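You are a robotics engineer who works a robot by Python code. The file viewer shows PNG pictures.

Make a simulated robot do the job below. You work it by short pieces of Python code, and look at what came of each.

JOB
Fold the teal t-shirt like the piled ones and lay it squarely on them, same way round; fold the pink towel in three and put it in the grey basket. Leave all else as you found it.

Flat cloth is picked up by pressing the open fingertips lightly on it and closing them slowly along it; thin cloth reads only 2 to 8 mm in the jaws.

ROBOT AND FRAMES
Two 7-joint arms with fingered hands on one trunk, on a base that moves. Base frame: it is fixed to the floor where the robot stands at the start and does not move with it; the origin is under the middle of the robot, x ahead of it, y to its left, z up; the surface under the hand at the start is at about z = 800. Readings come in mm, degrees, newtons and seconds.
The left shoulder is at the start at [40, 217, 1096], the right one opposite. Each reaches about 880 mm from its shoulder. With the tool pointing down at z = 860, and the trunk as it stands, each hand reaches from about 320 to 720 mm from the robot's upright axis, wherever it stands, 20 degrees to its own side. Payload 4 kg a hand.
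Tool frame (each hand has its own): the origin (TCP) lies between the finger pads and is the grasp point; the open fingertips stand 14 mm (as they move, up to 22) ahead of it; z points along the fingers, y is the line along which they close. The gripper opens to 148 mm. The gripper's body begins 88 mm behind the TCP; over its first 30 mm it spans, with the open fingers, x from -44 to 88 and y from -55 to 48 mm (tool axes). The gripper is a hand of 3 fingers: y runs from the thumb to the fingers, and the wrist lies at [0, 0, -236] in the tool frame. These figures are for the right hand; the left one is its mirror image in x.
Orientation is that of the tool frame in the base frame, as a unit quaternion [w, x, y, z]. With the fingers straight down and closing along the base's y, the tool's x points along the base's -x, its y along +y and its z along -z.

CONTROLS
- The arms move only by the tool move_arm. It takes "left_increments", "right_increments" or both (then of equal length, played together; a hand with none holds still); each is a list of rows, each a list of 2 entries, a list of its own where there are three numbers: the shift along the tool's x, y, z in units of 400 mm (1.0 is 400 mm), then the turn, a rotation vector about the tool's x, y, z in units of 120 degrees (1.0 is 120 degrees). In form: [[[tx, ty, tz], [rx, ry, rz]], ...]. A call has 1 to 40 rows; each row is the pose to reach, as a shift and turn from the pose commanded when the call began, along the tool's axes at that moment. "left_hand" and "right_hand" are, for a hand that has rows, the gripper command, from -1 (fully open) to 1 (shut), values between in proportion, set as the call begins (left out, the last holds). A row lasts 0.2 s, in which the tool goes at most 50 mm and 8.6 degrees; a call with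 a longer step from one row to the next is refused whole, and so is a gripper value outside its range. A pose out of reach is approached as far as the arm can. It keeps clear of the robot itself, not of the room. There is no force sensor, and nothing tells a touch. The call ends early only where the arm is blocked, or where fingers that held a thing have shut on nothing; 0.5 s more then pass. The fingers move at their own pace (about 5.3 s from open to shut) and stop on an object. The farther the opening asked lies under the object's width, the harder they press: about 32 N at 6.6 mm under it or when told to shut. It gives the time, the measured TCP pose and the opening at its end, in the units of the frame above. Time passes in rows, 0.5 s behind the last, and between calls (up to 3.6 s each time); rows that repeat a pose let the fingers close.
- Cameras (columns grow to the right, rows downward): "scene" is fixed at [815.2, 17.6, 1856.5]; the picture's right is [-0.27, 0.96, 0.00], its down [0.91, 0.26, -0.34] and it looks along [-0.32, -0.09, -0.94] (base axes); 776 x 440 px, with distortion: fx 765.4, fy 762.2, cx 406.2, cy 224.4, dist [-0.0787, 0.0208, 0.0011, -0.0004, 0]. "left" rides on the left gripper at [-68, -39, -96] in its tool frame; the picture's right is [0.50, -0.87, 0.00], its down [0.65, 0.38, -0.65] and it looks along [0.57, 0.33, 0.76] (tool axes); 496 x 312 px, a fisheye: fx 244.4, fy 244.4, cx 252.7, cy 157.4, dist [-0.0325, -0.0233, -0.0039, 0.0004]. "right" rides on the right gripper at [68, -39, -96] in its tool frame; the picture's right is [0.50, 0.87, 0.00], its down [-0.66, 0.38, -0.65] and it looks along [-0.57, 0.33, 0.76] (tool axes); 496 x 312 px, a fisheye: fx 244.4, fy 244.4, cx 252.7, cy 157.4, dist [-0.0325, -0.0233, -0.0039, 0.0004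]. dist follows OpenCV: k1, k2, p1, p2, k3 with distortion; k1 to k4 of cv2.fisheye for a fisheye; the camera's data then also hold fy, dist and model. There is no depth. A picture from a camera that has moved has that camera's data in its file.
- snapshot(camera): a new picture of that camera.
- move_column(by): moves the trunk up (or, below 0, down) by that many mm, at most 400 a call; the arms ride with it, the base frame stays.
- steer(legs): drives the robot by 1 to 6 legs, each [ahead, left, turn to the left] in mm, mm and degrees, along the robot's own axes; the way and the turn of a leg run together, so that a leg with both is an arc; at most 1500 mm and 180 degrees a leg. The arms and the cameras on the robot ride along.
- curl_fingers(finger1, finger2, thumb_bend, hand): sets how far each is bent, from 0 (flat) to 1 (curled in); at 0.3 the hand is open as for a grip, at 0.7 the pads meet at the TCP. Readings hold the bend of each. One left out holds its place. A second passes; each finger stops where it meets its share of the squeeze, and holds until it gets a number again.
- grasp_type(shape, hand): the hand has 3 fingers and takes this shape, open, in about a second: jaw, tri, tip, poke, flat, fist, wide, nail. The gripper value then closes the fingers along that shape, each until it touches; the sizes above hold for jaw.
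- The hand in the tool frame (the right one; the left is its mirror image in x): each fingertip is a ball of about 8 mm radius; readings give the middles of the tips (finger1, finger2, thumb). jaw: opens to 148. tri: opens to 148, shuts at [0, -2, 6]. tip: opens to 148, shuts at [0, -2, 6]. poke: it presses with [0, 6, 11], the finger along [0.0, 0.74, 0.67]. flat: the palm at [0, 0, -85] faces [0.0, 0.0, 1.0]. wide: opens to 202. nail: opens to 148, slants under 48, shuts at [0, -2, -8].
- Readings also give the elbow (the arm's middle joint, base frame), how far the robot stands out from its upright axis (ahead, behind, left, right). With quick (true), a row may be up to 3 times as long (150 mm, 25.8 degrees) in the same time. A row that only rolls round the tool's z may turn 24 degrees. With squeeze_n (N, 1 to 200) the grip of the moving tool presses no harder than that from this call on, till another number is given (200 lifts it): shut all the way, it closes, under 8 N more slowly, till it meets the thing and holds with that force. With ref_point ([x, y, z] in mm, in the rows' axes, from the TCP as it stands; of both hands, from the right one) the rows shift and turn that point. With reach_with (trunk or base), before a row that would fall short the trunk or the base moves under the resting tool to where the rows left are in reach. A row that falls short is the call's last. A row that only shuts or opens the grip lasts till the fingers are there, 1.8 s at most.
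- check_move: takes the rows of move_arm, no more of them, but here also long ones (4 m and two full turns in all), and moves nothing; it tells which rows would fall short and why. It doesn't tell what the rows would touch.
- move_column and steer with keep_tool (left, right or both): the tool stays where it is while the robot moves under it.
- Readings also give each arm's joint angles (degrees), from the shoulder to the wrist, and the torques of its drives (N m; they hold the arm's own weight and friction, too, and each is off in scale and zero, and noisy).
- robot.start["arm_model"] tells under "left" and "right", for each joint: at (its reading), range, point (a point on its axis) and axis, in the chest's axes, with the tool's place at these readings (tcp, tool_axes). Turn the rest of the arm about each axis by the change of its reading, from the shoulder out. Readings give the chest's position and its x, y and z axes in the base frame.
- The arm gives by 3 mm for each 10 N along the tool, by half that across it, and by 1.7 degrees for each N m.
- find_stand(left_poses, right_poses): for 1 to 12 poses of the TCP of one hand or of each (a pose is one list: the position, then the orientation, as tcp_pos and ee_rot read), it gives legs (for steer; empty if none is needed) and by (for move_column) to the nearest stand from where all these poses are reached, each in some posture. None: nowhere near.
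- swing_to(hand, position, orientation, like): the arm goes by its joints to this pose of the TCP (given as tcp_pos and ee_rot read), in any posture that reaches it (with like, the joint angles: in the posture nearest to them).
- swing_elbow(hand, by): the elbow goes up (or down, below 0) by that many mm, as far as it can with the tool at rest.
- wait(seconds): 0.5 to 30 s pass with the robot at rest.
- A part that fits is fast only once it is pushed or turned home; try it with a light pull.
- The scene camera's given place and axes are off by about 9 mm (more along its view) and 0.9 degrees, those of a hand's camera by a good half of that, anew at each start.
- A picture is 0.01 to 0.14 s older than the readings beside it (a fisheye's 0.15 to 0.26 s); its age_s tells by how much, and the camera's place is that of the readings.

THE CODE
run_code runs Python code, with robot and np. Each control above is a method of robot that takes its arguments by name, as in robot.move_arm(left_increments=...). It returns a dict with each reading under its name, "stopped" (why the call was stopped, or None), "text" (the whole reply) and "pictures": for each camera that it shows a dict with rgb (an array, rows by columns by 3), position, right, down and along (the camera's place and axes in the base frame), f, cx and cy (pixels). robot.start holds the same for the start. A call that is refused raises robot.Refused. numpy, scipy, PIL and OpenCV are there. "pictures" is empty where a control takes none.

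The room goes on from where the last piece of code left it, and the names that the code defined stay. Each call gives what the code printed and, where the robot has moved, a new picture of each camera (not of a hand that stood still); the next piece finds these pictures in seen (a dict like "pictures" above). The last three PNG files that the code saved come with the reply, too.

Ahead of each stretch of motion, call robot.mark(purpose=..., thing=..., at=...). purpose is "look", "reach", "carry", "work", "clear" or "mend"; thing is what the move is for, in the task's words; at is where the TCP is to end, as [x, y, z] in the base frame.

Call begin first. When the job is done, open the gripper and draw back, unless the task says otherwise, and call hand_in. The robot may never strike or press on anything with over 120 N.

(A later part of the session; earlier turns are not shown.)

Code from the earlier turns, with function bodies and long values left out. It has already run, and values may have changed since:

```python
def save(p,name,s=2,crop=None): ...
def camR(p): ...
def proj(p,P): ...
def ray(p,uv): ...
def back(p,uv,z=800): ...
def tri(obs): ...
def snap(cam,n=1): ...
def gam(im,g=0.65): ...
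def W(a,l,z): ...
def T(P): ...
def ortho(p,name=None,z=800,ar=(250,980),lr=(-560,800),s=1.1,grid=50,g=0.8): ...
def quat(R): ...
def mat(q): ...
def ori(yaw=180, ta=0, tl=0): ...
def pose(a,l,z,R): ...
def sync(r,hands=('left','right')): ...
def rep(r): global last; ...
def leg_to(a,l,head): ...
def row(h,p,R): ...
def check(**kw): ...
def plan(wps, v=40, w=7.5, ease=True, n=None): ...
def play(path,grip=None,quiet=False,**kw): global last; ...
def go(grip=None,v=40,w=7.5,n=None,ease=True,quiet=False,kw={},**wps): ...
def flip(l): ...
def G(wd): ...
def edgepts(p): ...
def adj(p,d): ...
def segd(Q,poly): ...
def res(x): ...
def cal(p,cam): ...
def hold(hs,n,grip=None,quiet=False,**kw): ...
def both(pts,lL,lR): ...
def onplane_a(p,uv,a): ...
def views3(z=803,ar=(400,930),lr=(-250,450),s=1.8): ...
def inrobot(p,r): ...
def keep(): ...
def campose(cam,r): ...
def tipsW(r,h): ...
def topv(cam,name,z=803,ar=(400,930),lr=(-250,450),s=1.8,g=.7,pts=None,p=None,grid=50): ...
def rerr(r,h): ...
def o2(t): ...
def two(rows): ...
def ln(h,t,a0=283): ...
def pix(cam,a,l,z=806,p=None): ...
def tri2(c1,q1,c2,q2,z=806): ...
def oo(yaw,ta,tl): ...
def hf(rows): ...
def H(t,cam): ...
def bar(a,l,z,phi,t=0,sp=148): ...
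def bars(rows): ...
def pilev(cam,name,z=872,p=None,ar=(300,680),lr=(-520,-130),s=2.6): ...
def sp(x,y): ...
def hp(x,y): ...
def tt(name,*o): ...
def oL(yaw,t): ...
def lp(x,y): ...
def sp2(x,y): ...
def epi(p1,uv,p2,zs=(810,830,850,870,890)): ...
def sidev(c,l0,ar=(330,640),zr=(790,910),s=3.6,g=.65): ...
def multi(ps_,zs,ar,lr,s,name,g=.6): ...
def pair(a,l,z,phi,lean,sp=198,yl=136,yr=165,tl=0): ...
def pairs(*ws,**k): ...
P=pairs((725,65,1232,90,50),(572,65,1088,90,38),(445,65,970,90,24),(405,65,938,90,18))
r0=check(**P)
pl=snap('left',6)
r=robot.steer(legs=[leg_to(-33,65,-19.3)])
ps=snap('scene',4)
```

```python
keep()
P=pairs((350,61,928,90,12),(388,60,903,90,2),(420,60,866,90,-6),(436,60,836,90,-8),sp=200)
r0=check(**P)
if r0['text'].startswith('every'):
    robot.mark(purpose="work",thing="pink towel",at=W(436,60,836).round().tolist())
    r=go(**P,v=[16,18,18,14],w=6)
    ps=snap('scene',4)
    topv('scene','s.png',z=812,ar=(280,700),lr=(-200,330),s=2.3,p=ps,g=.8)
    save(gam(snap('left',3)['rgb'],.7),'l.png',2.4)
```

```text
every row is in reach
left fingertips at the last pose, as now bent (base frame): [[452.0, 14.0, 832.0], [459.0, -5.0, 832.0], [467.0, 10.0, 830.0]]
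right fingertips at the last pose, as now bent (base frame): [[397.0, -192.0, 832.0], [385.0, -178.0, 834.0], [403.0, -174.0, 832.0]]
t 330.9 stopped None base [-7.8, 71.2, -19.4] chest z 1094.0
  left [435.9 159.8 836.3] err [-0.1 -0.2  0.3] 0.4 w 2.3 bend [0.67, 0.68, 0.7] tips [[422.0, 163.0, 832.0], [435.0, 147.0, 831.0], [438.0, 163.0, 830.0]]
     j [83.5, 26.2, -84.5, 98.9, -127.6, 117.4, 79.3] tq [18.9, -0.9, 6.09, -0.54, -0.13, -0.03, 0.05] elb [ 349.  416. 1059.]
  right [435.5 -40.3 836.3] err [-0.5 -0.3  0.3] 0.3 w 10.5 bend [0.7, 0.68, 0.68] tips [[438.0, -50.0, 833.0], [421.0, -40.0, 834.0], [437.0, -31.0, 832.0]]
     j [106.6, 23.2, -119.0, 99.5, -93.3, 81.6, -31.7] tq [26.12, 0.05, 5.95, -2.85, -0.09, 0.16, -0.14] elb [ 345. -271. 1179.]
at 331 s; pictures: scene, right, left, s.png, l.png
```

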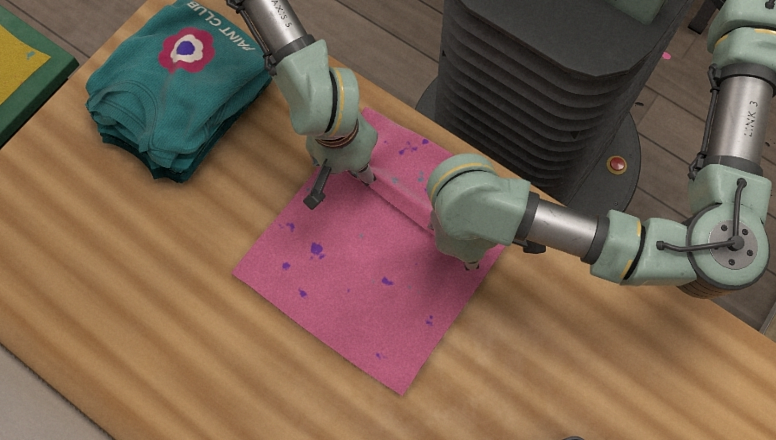

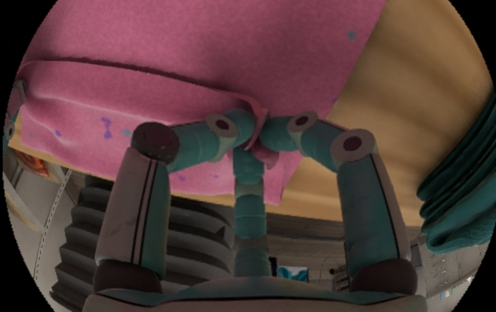

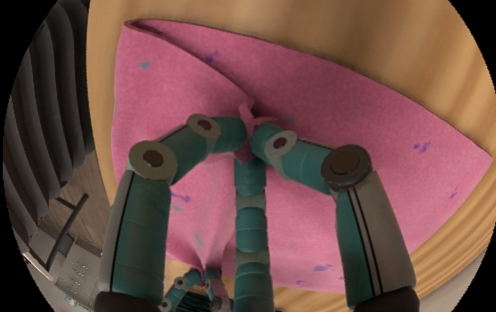

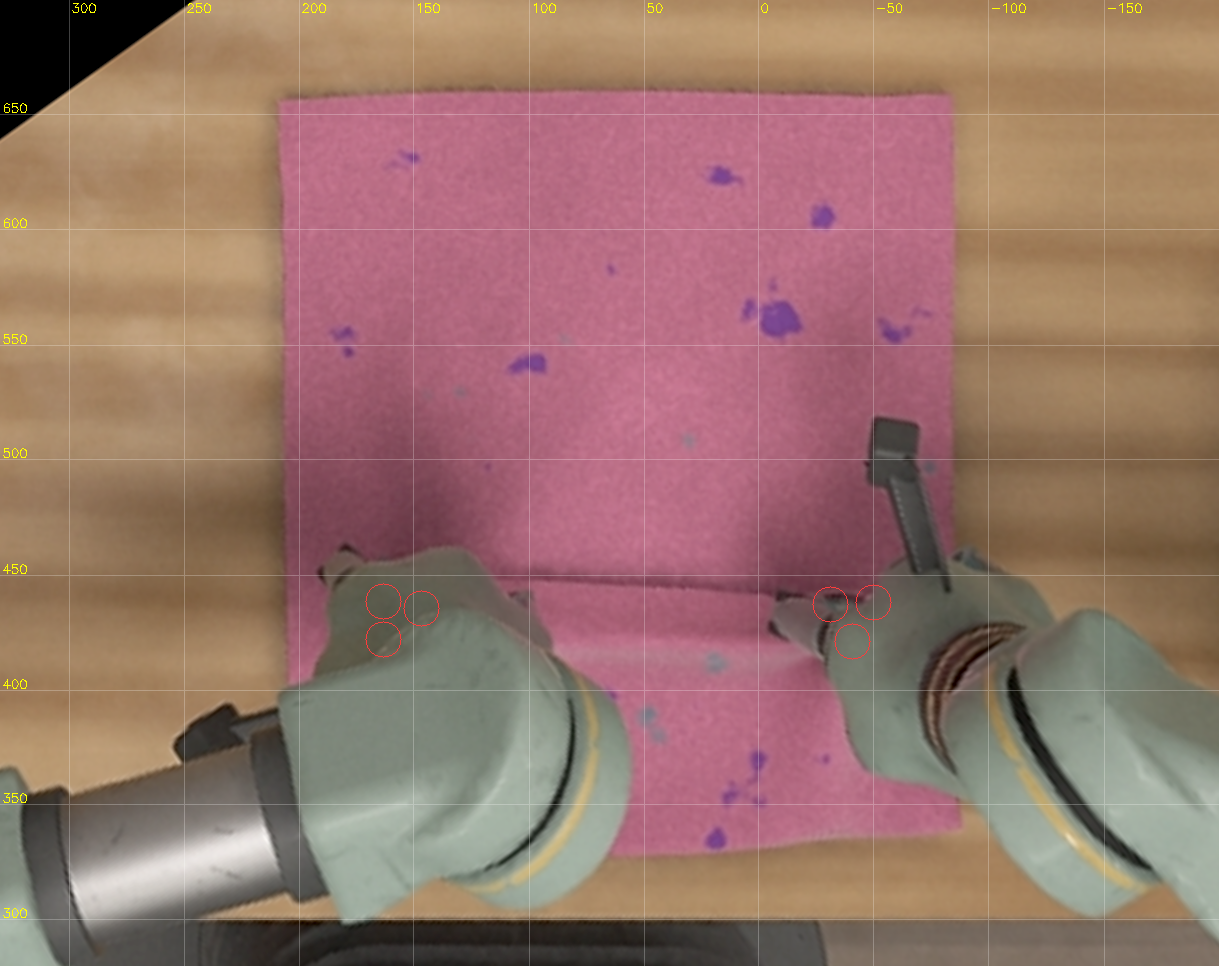

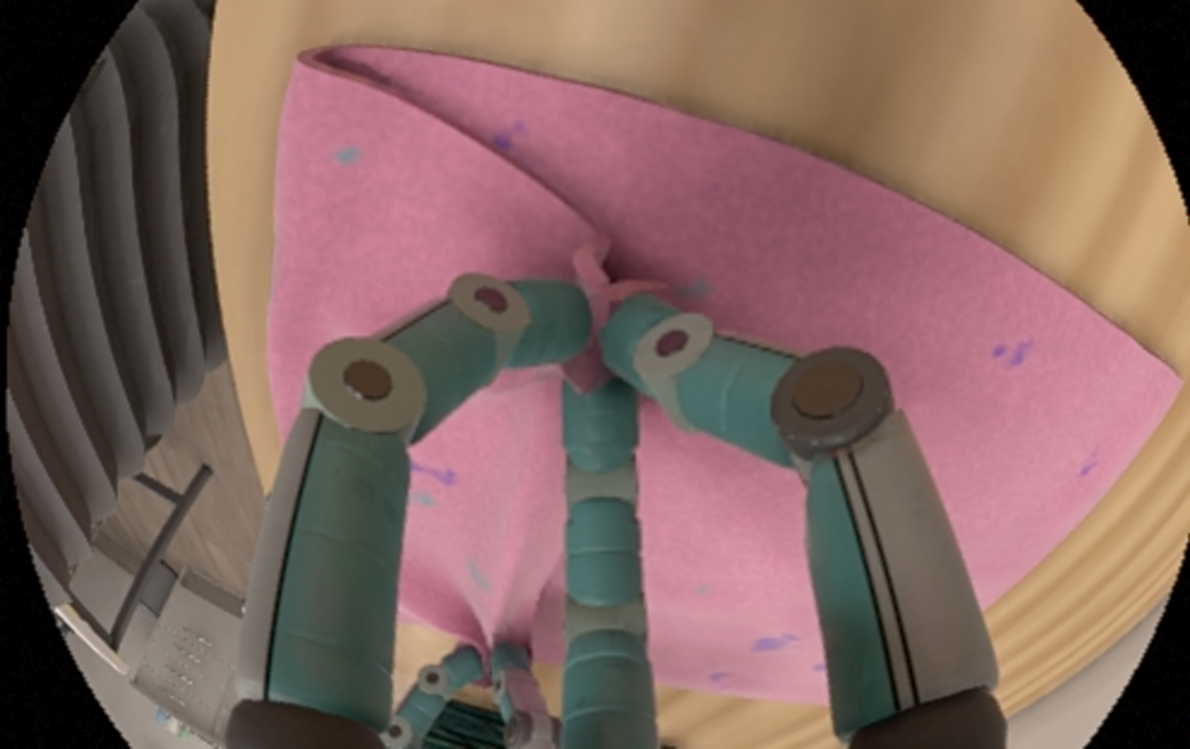

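```python
keep()
pl=snap('left',3); pr=snap('right',3)
multi([('left',pl),('right',pr)],[812],(300,520),(-120,240),1.9,'s.png',g=.7)
```

```text
at 331 s; pictures: s.png
```

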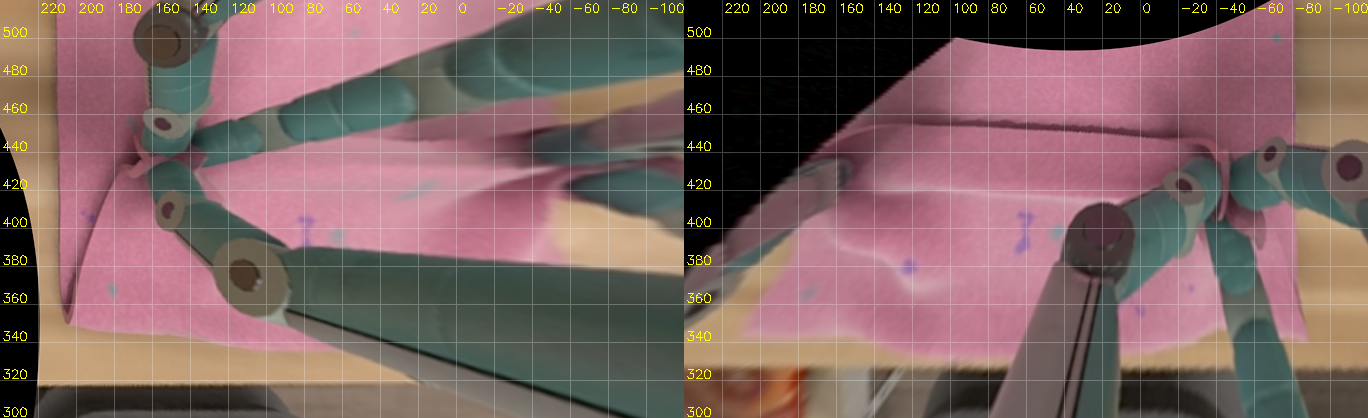

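```python
P=pairs((446,60,847,90,-17),(457,60,845,90,-19),(450,60,825,90,-8),sp=200)
r0=check(**P)
robot.mark(purpose="work",thing="pink towel",at=W(450,60,825).round().tolist())
go(**P,v=12,w=6,quiet=True)
robot.mark(purpose="clear",thing="pink towel",at=W(470,60,880).round().tolist())
go(**pairs((456,60,828,90,-8),sp=216),n=7,ease=False,grip=G(52),quiet=True)
r=go(**pairs((462,60,858,90,-4),(490,60,890,90,0),sp=226),v=[16,25])
ps=snap('scene',4)
topv('scene','s.png',z=812,ar=(280,700),lr=(-200,330),s=2.3,p=ps,g=.8)
```

```text
every row is in reach
left fingertips at the last pose, as now bent (base frame): [[465.0, 9.0, 821.0], [472.0, -9.0, 821.0], [480.0, 5.0, 819.0]]
right fingertips at the last pose, as now bent (base frame): [[410.0, -197.0, 822.0], [398.0, -183.0, 823.0], [416.0, -179.0, 821.0]]
t 335.8 stopped None base [-7.8, 71.2, -19.4] chest z 1094.1
  left [489.2 172.9 890.6] err [-0.8 -0.1  0.6] 0.2 w 52.8 bend [0.56, 0.56, 0.56] tips [[457.0, 182.0, 884.0], [499.0, 140.0, 885.0], [513.0, 197.0, 885.0]]
     j [91.0, 26.5, -85.1, 94.1, -128.1, 116.8, 74.5] tq [19.79, -0.67, 7.12, -0.6, -0.28, -0.16, 0.08] elb [ 351.  417. 1104.]
  right [489.6 -53.1 891.1] err [-0.4 -0.1  1.1] 0.0 w 51.5 bend [0.56, 0.56, 0.56] tips [[514.0, -78.0, 885.0], [456.0, -61.0, 885.0], [498.0, -21.0, 885.0]]
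     j [113.0, 23.4, -119.6, 94.4, -93.1, 82.4, -36.9] tq [26.97, 0.41, 6.97, -3.63, -0.11, -0.01, -0.14] elb [ 334. -273. 1216.]
at 336 s; pictures: scene, right, left, s.png
```

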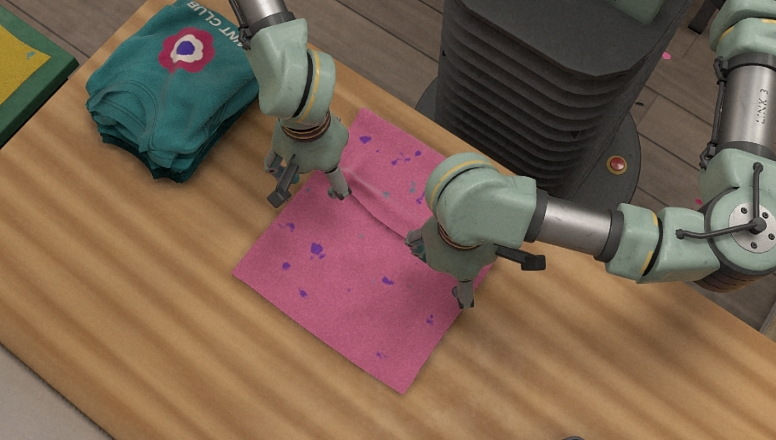

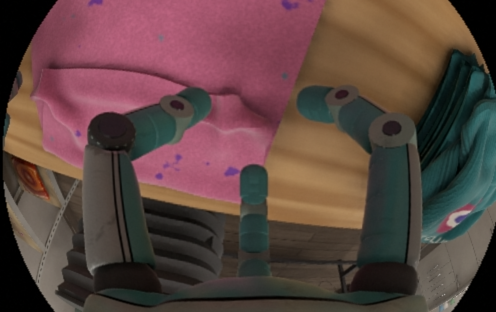

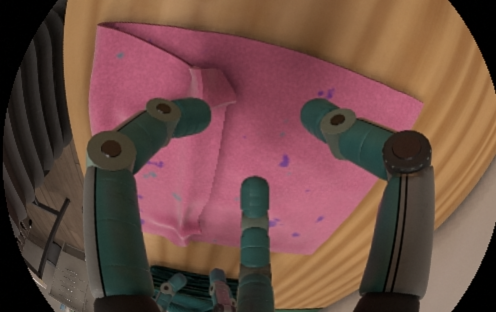

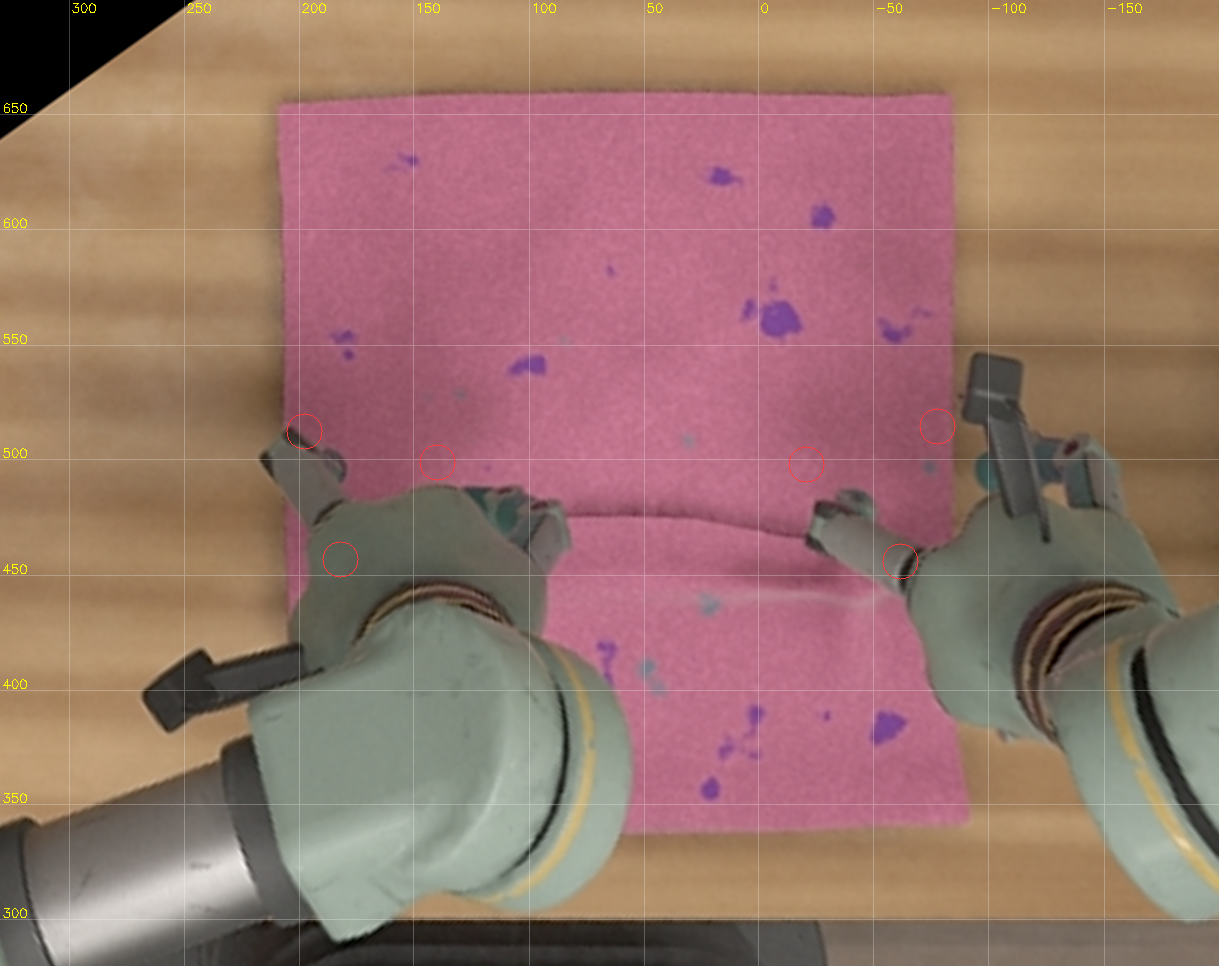

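```python
keep()
pl=snap('left',5); pr=snap('right',5)
save(gam(pl['rgb'],.9),'l.png',4.5,crop=(70,0,330,270))
save(gam(pr['rgb'],.7),'r.png',4.3,crop=(20,30,330,230))
multi([('left',pl),('right',pr)],[812],(320,560),(-120,240),1.9,'s.png',g=.7)
```

```text
at 336 s; pictures: l.png, r.png, s.png
```

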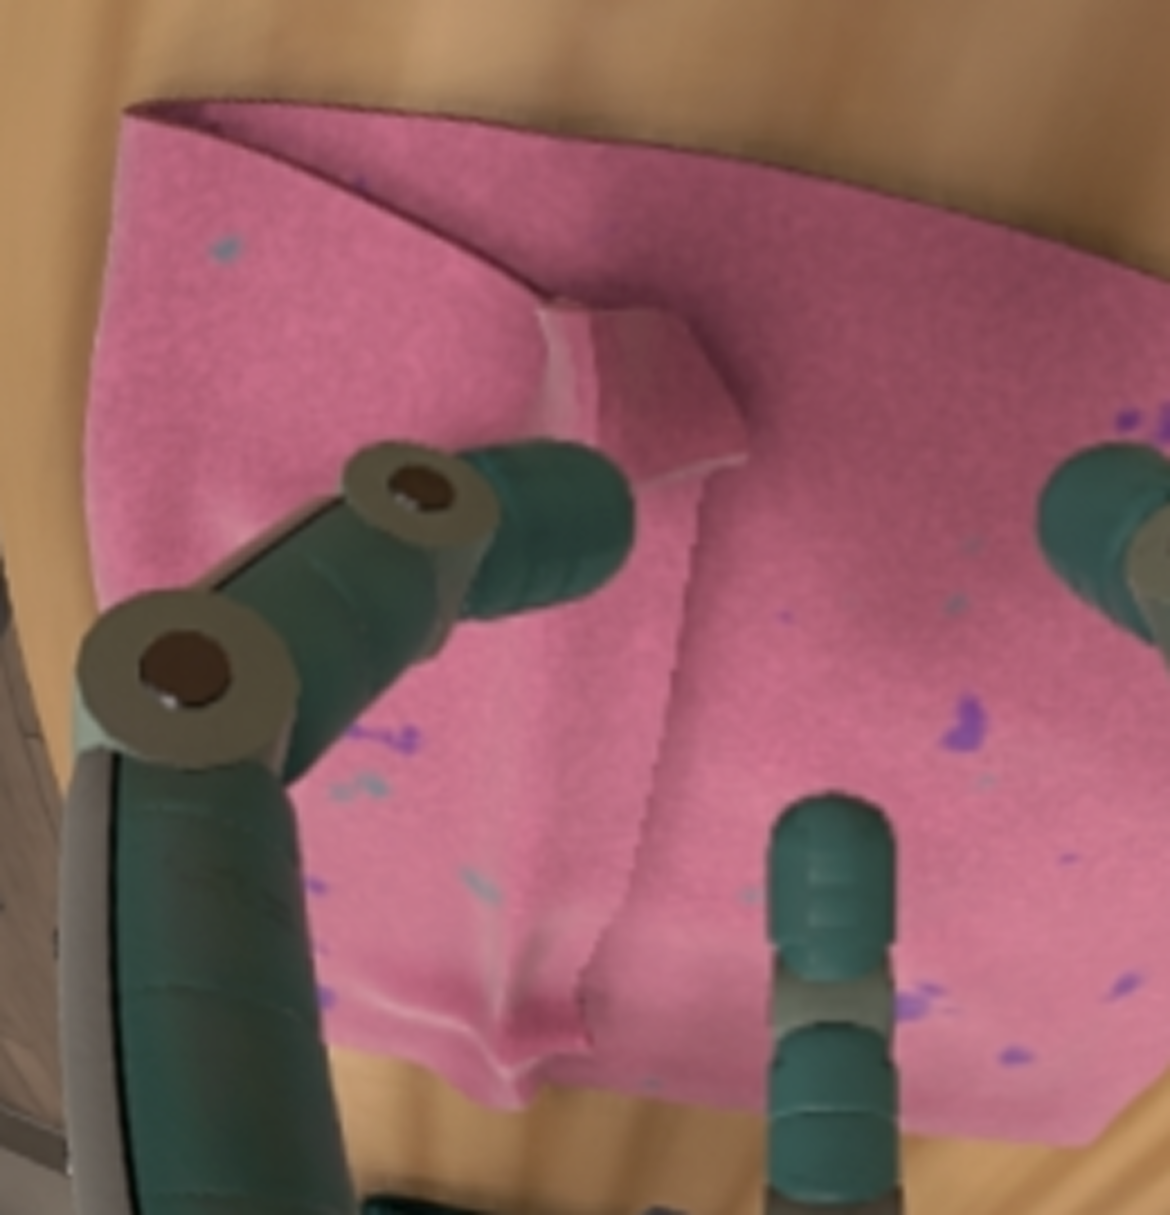

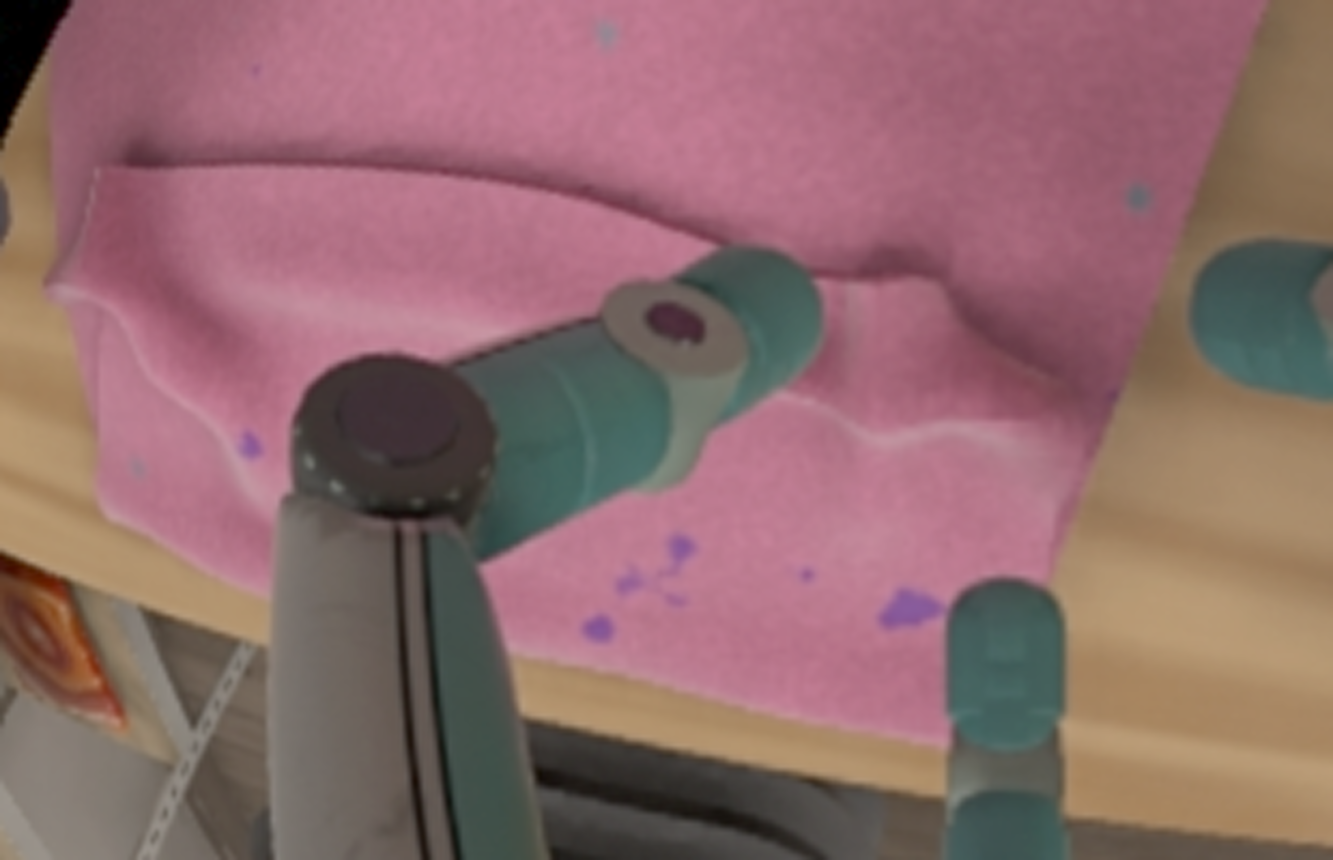

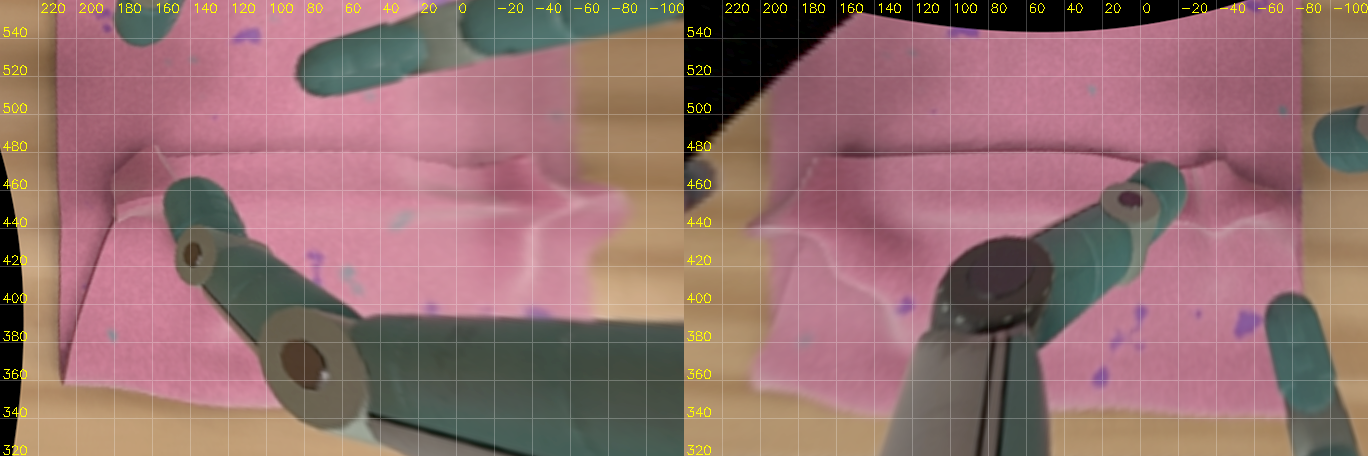

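```python
cl=cal(pl,'left'); cr=cal(pr,'right')
tt('L ridge front',(cl,np.array([235.6,102.2])),(cr,np.array([43.3,69])))
tt('L ridge side',(cl,np.array([70+570/4.5,300/4.5])),(cr,np.array([20+48/4.3,30+290/4.3])))
print('L tip',T(back(cl,np.array([[221.6,68.9]]),809)))
tt('R ridge front',(cr,np.array([237.9,95.1])),(cl,np.array([201,232.7])))
tt('R apex',(cr,np.array([224.7,132.3])),(cl,np.array([183.3,239])))
tt('R ridge side',(cr,np.array([20+1010/4.3,30+428/4.3])),(cl,np.array([70+510/4.5,1107/4.5])))
print('R tip',T(back(cr,np.array([[272,123.]]),809)))
pr=snap('right',10)
im=pr['rgb'][70:170,190:310].astype(float); im=(im-im.mean((0,1)))*3+128
save(np.clip(im,0,255).astype(np.uint8),'r.png',9)
```

```text
L ridge front [482. 161. 819.] [[-2.3, 0.2], [-0.3, -1.5]]
L ridge side [450. 185. 826.] [[-1.9, 0.4], [-0.2, -1.1]]
L tip [467.56277685 181.31173647 809.        ]
R ridge front [477. -44. 810.] [[-0.2, -2.7], [-1.5, 0.5]]
R apex [454. -39. 830.] [[-0.3, -5.2], [-2.7, 1.4]]
R ridge side [457. -63. 826.] [[-0.1, -1.6], [-0.8, 0.4]]
R tip [454.77335403 -79.57156617 809.        ]
at 336 s; pictures: r.png
```

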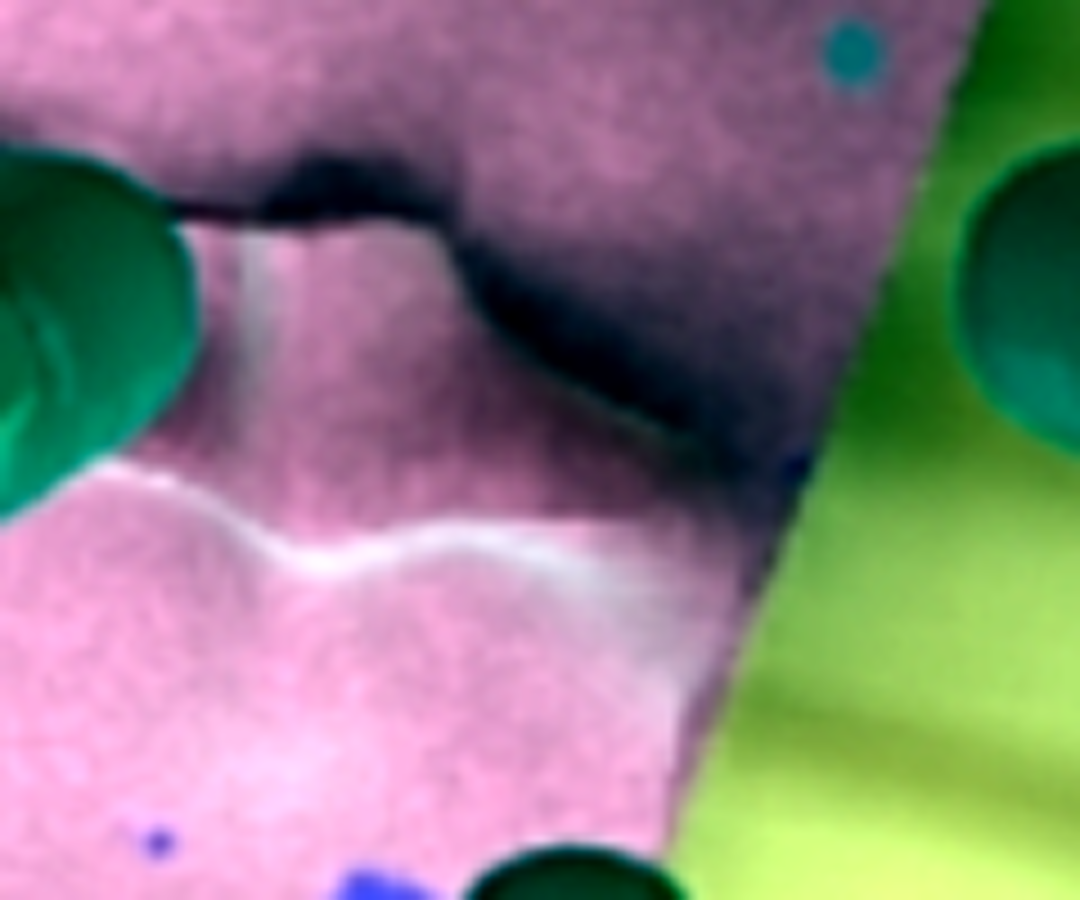

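```python
robot.mark(purpose="reach",thing="pink towel",at=W(629,60,814).round().tolist())
wl=[(590,178,880,ori(225)),(630,180,848,ori(225))]
wr=[(590,-58,880,ori(255)),(629,-59,848,ori(255))]
r0=check(left=wl+[(632,180,813,ori(225))],right=wr+[(632,-59,813,ori(255))])
if r0['text'].startswith('every'):
    r=go(left=wl,right=wr,v=[35,22])
    pl=snap('left',3); pr=snap('right',3)
    topv('left','l.png',z=804,ar=(560,700),lr=(110,250),s=5.5,grid=20,p=pl)
    topv('right','r.png',z=804,ar=(560,700),lr=(-130,10),s=5.5,grid=20,p=pr)
```

```text
every row is in reach
left fingertips at the last pose, as now bent (base frame): [[627.0, -19.0, 808.0], [653.0, -73.0, 808.0], [686.0, -24.0, 808.0]]
right fingertips at the last pose, as now bent (base frame): [[592.0, -296.0, 808.0], [543.0, -262.0, 808.0], [596.0, -237.0, 808.0]]
t 338.6 stopped None base [-7.8, 71.2, -19.4] chest z 1094.2
  left [629.  180.3 848.9] err [-1.   0.3  0.9] 0.2 w 52.8 bend [0.56, 0.56, 0.56] tips [[596.0, 190.0, 843.0], [638.0, 147.0, 843.0], [653.0, 204.0, 843.0]]
     j [89.7, 9.2, -90.8, 43.1, -124.6, 108.2, 44.3] tq [24.02, -0.76, 4.42, -0.88, -0.25, -0.18, 0.11] elb [ 375.  311. 1093.]
  right [629.8 -59.  849. ] err [0.8 0.  1. ] 0.0 w 51.5 bend [0.56, 0.56, 0.56] tips [[655.0, -83.0, 843.0], [596.0, -67.0, 843.0], [638.0, -26.0, 843.0]]
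     j [99.3, 7.3, -121.8, 43.4, -88.1, 91.3, -72.1] tq [32.57, 0.95, 4.28, -5.37, -0.03, -0.05, -0.2] elb [ 373. -172. 1139.]
at 339 s; pictures: scene, right, left, l.png, r.png
```

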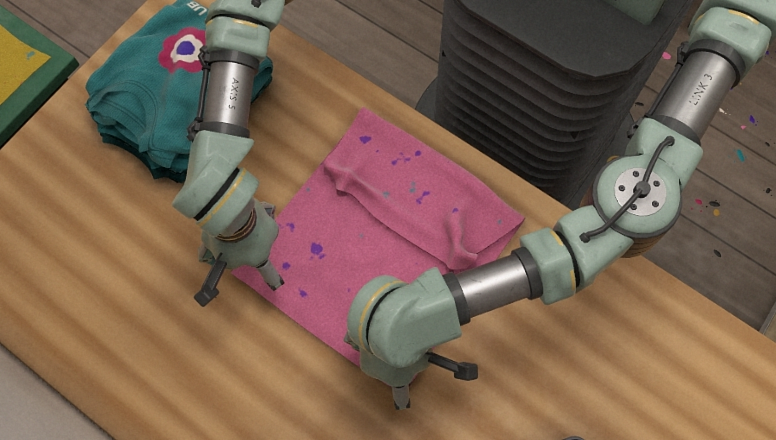

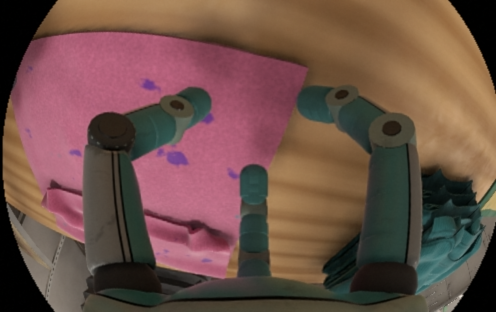

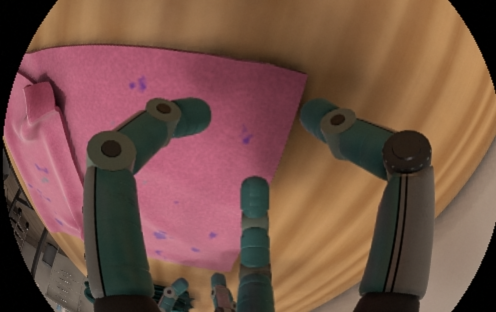

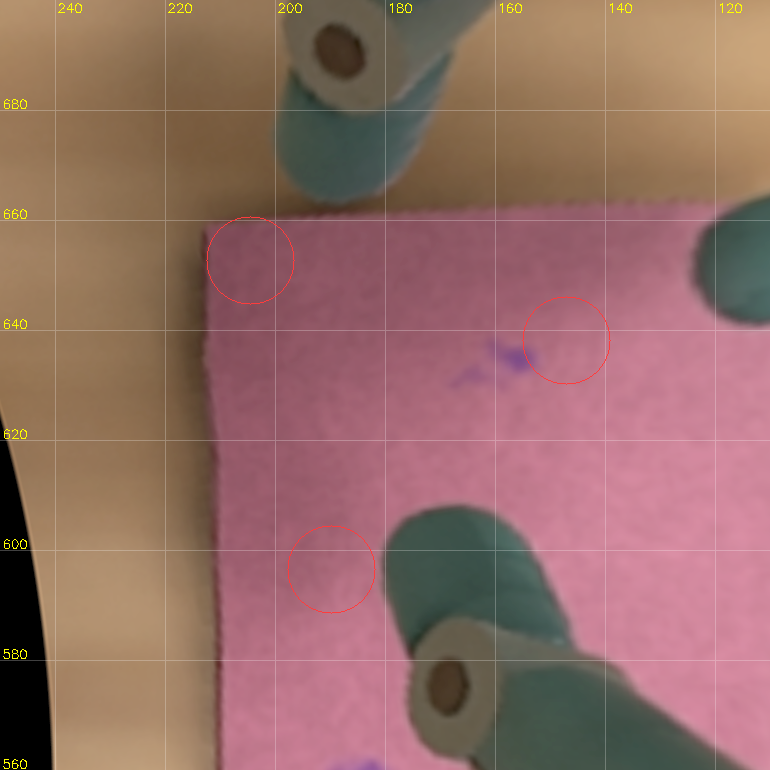

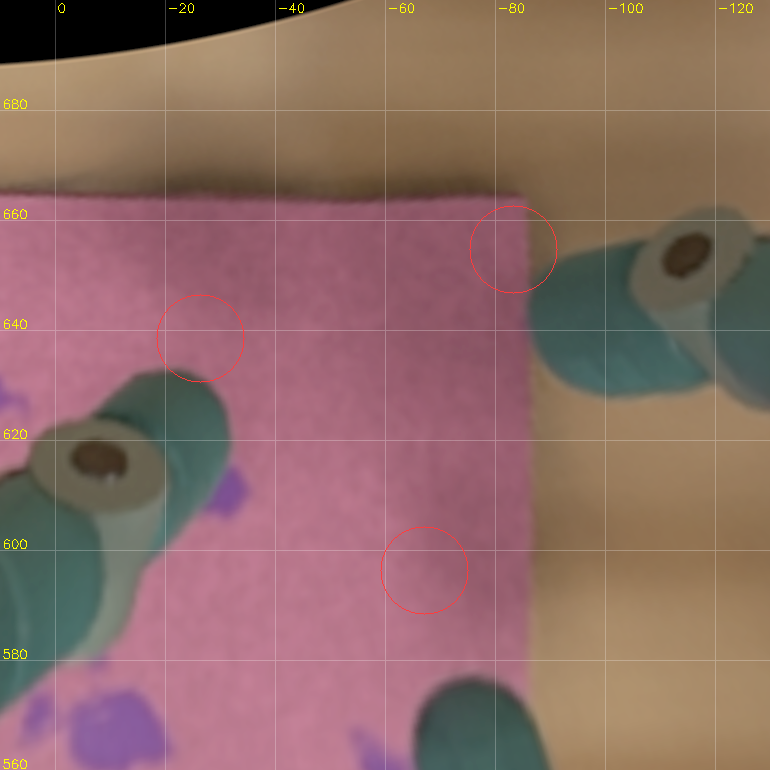

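```python
keep()
go(left=[(633,186,813.5,ori(225))],right=[(636.5,-59.5,813.5,ori(255))],v=13,grip=G(45))
r=go(left=[(617,169,813.5,ori(225))],right=[(620.5,-42.5,813.5,ori(255))],n=7,ease=False,grip=1)
```

```text
t 339.9 stopped None base [-7.8, 71.2, -19.4] chest z 1094.3
  left [632.  185.8 816.7] err [-1.  -0.2  3.2] 0.2 w 45.8 bend [0.58, 0.58, 0.58] tips [[603.0, 193.0, 812.0], [640.0, 156.0, 812.0], [653.0, 207.0, 811.0]]
     j [86.6, 8.5, -90.5, 40.2, -124.6, 104.7, 43.8] tq [21.78, -1.6, 3.45, -0.7, -0.04, -0.12, 0.06] elb [ 375.  306. 1073.]
  right [637.5 -59.3 817.3] err [1.  0.2 3.8] 0.2 w 45.2 bend [0.58, 0.58, 0.58] tips [[658.0, -81.0, 812.0], [608.0, -67.0, 812.0], [646.0, -31.0, 811.0]]
     j [94.7, 4.8, -121.8, 36.2, -88.0, 90.4, -75.3] tq [28.0, -0.24, 3.05, -4.97, -0.04, -0.12, -0.23] elb [ 376. -157. 1110.]
t 341.9 stopped None base [-7.8, 71.2, -19.4] chest z 1094.2
  left [616.1 169.1 817.4] err [-0.9  0.1  3.9] 0.2 w 2.1 bend [0.67, 0.67, 0.7] tips [[604.0, 173.0, 811.0], [620.0, 156.0, 810.0], [622.0, 175.0, 811.0]]
     j [86.4, 10.2, -90.3, 48.3, -125.5, 105.0, 50.1] tq [19.17, -1.69, 2.93, -0.26, 0.19, 0.04, 0.12] elb [ 374.  317. 1072.]
  right [622.  -42.2 818.7] err [1.5 0.3 5.2] 0.4 w 0.7 bend [0.66, 0.67, 0.7] tips [[632.0, -52.0, 811.0], [611.0, -46.0, 812.0], [624.0, -31.0, 811.0]]
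     j [96.7, 6.7, -121.1, 45.7, -88.9, 87.1, -67.1] tq [24.18, -0.23, 2.65, -2.92, 0.31, 0.29, -0.22] elb [ 375. -169. 1122.]
at 342 s; pictures: scene, right, left
```

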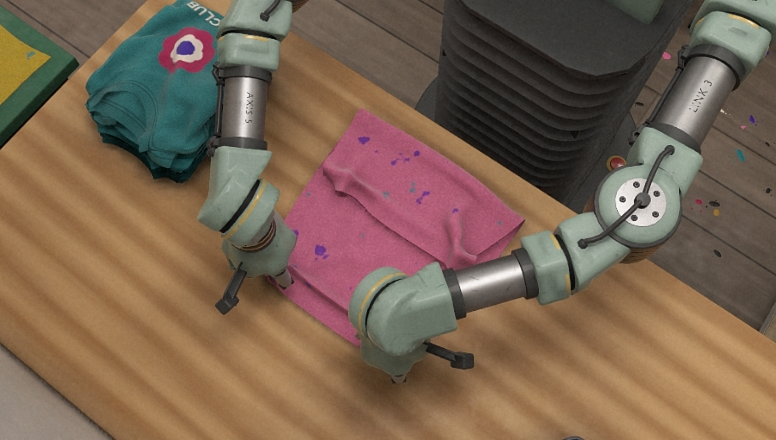

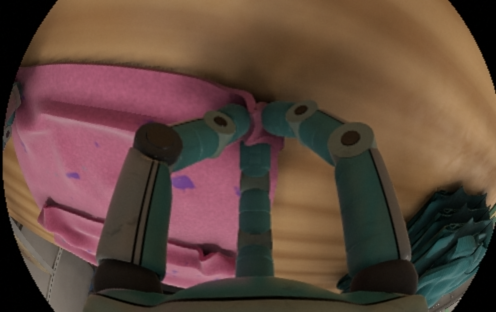

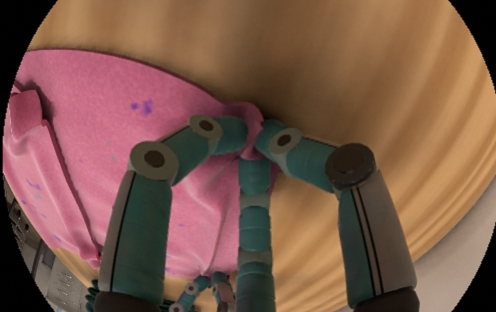

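```python
keep()
def pairs2(*ws,sp=210,dl=(0,0)):
    return dict(left=[(a+dl[0],l+sp/2,z,ori(225,ln)) for a,l,z,ln in ws],right=[(a+dl[1],l-sp/2,z,ori(255,ln)) for a,l,z,ln in ws])
ws=[(606,63,850,0),(560,63,903,8),(497,63,925,18),(440,63,908,28),(398,63,872,36),(380,63,852,40)]
P=pairs2(*ws)
r0=check(**P)
```

```text
left hand would fall short: row 6 (row 6: joint 4, 5 at its end (1 is at the shoulder); short by 23.0 mm and 3.0 degrees; the last pose is in reach with the trunk moved by 100.0 mm; with reach_with the robot looks for a place from which the rows are in reach)
right hand would fall short: row 6 (row 6: joint 4 at its end (1 is at the shoulder); short by 23.0 mm and 3.0 degrees; the last pose is in reach with the trunk moved by 100.0 mm; with reach_with the robot looks for a place from which the rows are in reach)
left fingertips at the last pose, as now bent (base frame): [[409.0, 37.0, 840.0], [415.0, 19.0, 850.0], [422.0, 36.0, 851.0]]
right fingertips at the last pose, as now bent (base frame): [[352.0, -177.0, 852.0], [340.0, -168.0, 842.0], [353.0, -159.0, 849.0]]
at 343 s; pictures: scene
```

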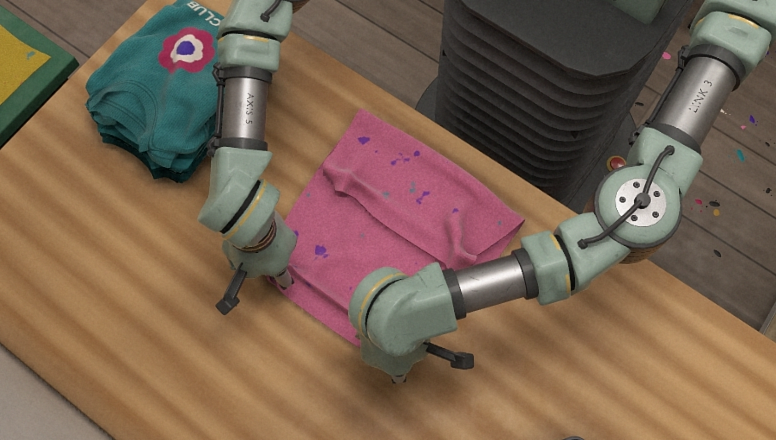

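```python
ws=[(606,63,850,0),(560,63,903,8),(497,63,925,18),(440,63,908,27),(400,63,874,32),(382,63,853,31)]
P=pairs2(*ws)
r0=check(**P)
if r0['text'].startswith('every'):
    robot.mark(purpose="work",thing="pink towel",at=W(382,63,853).round().tolist())
    r=go(**P,v=[18,26,26,26,22,14],w=6)
    ps=snap('scene',4)
    topv('scene','s.png',z=820,ar=(280,600),lr=(-160,280),s=2.8,p=ps,g=.8)
    save(gam(snap('left',3)['rgb'],.7),'l.png',2.4)
    save(gam(snap('right',3)['rgb'],.7),'r.png',2.4)
```

```text
every row is in reach
left fingertips at the last pose, as now bent (base frame): [[409.0, 37.0, 842.0], [416.0, 19.0, 850.0], [424.0, 35.0, 851.0]]
right fingertips at the last pose, as now bent (base frame): [[354.0, -177.0, 851.0], [341.0, -168.0, 843.0], [354.0, -159.0, 849.0]]
t 347.5 stopped None base [-7.8, 71.2, -19.4] chest z 1093.6
  left [380.7 168.1 853.7] err [-1.3  0.1  0.7] 0.2 w 2.7 bend [0.68, 0.68, 0.7] tips [[374.0, 170.0, 843.0], [386.0, 156.0, 850.0], [388.0, 172.0, 852.0]]
     j [94.3, 27.9, -104.3, 143.2, -163.4, 114.8, 124.2] tq [14.91, -1.18, 4.89, -0.6, -0.58, -0.26, 0.04] elb [ 347.  426. 1112.]
  right [381.6 -42.2 853.2] err [-0.4 -0.2  0.2] 0.3 w 2.3 bend [0.68, 0.69, 0.7] tips [[392.0, -51.0, 851.0], [377.0, -46.0, 843.0], [387.0, -34.0, 849.0]]
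     j [114.0, 19.5, -127.8, 143.6, -153.5, 87.6, 31.7] tq [21.26, 1.03, 4.68, -1.44, -0.45, 0.07, -0.22] elb [ 339. -251. 1221.]
at 347 s; pictures: scene, right, left, s.png, l.png, r.png
```

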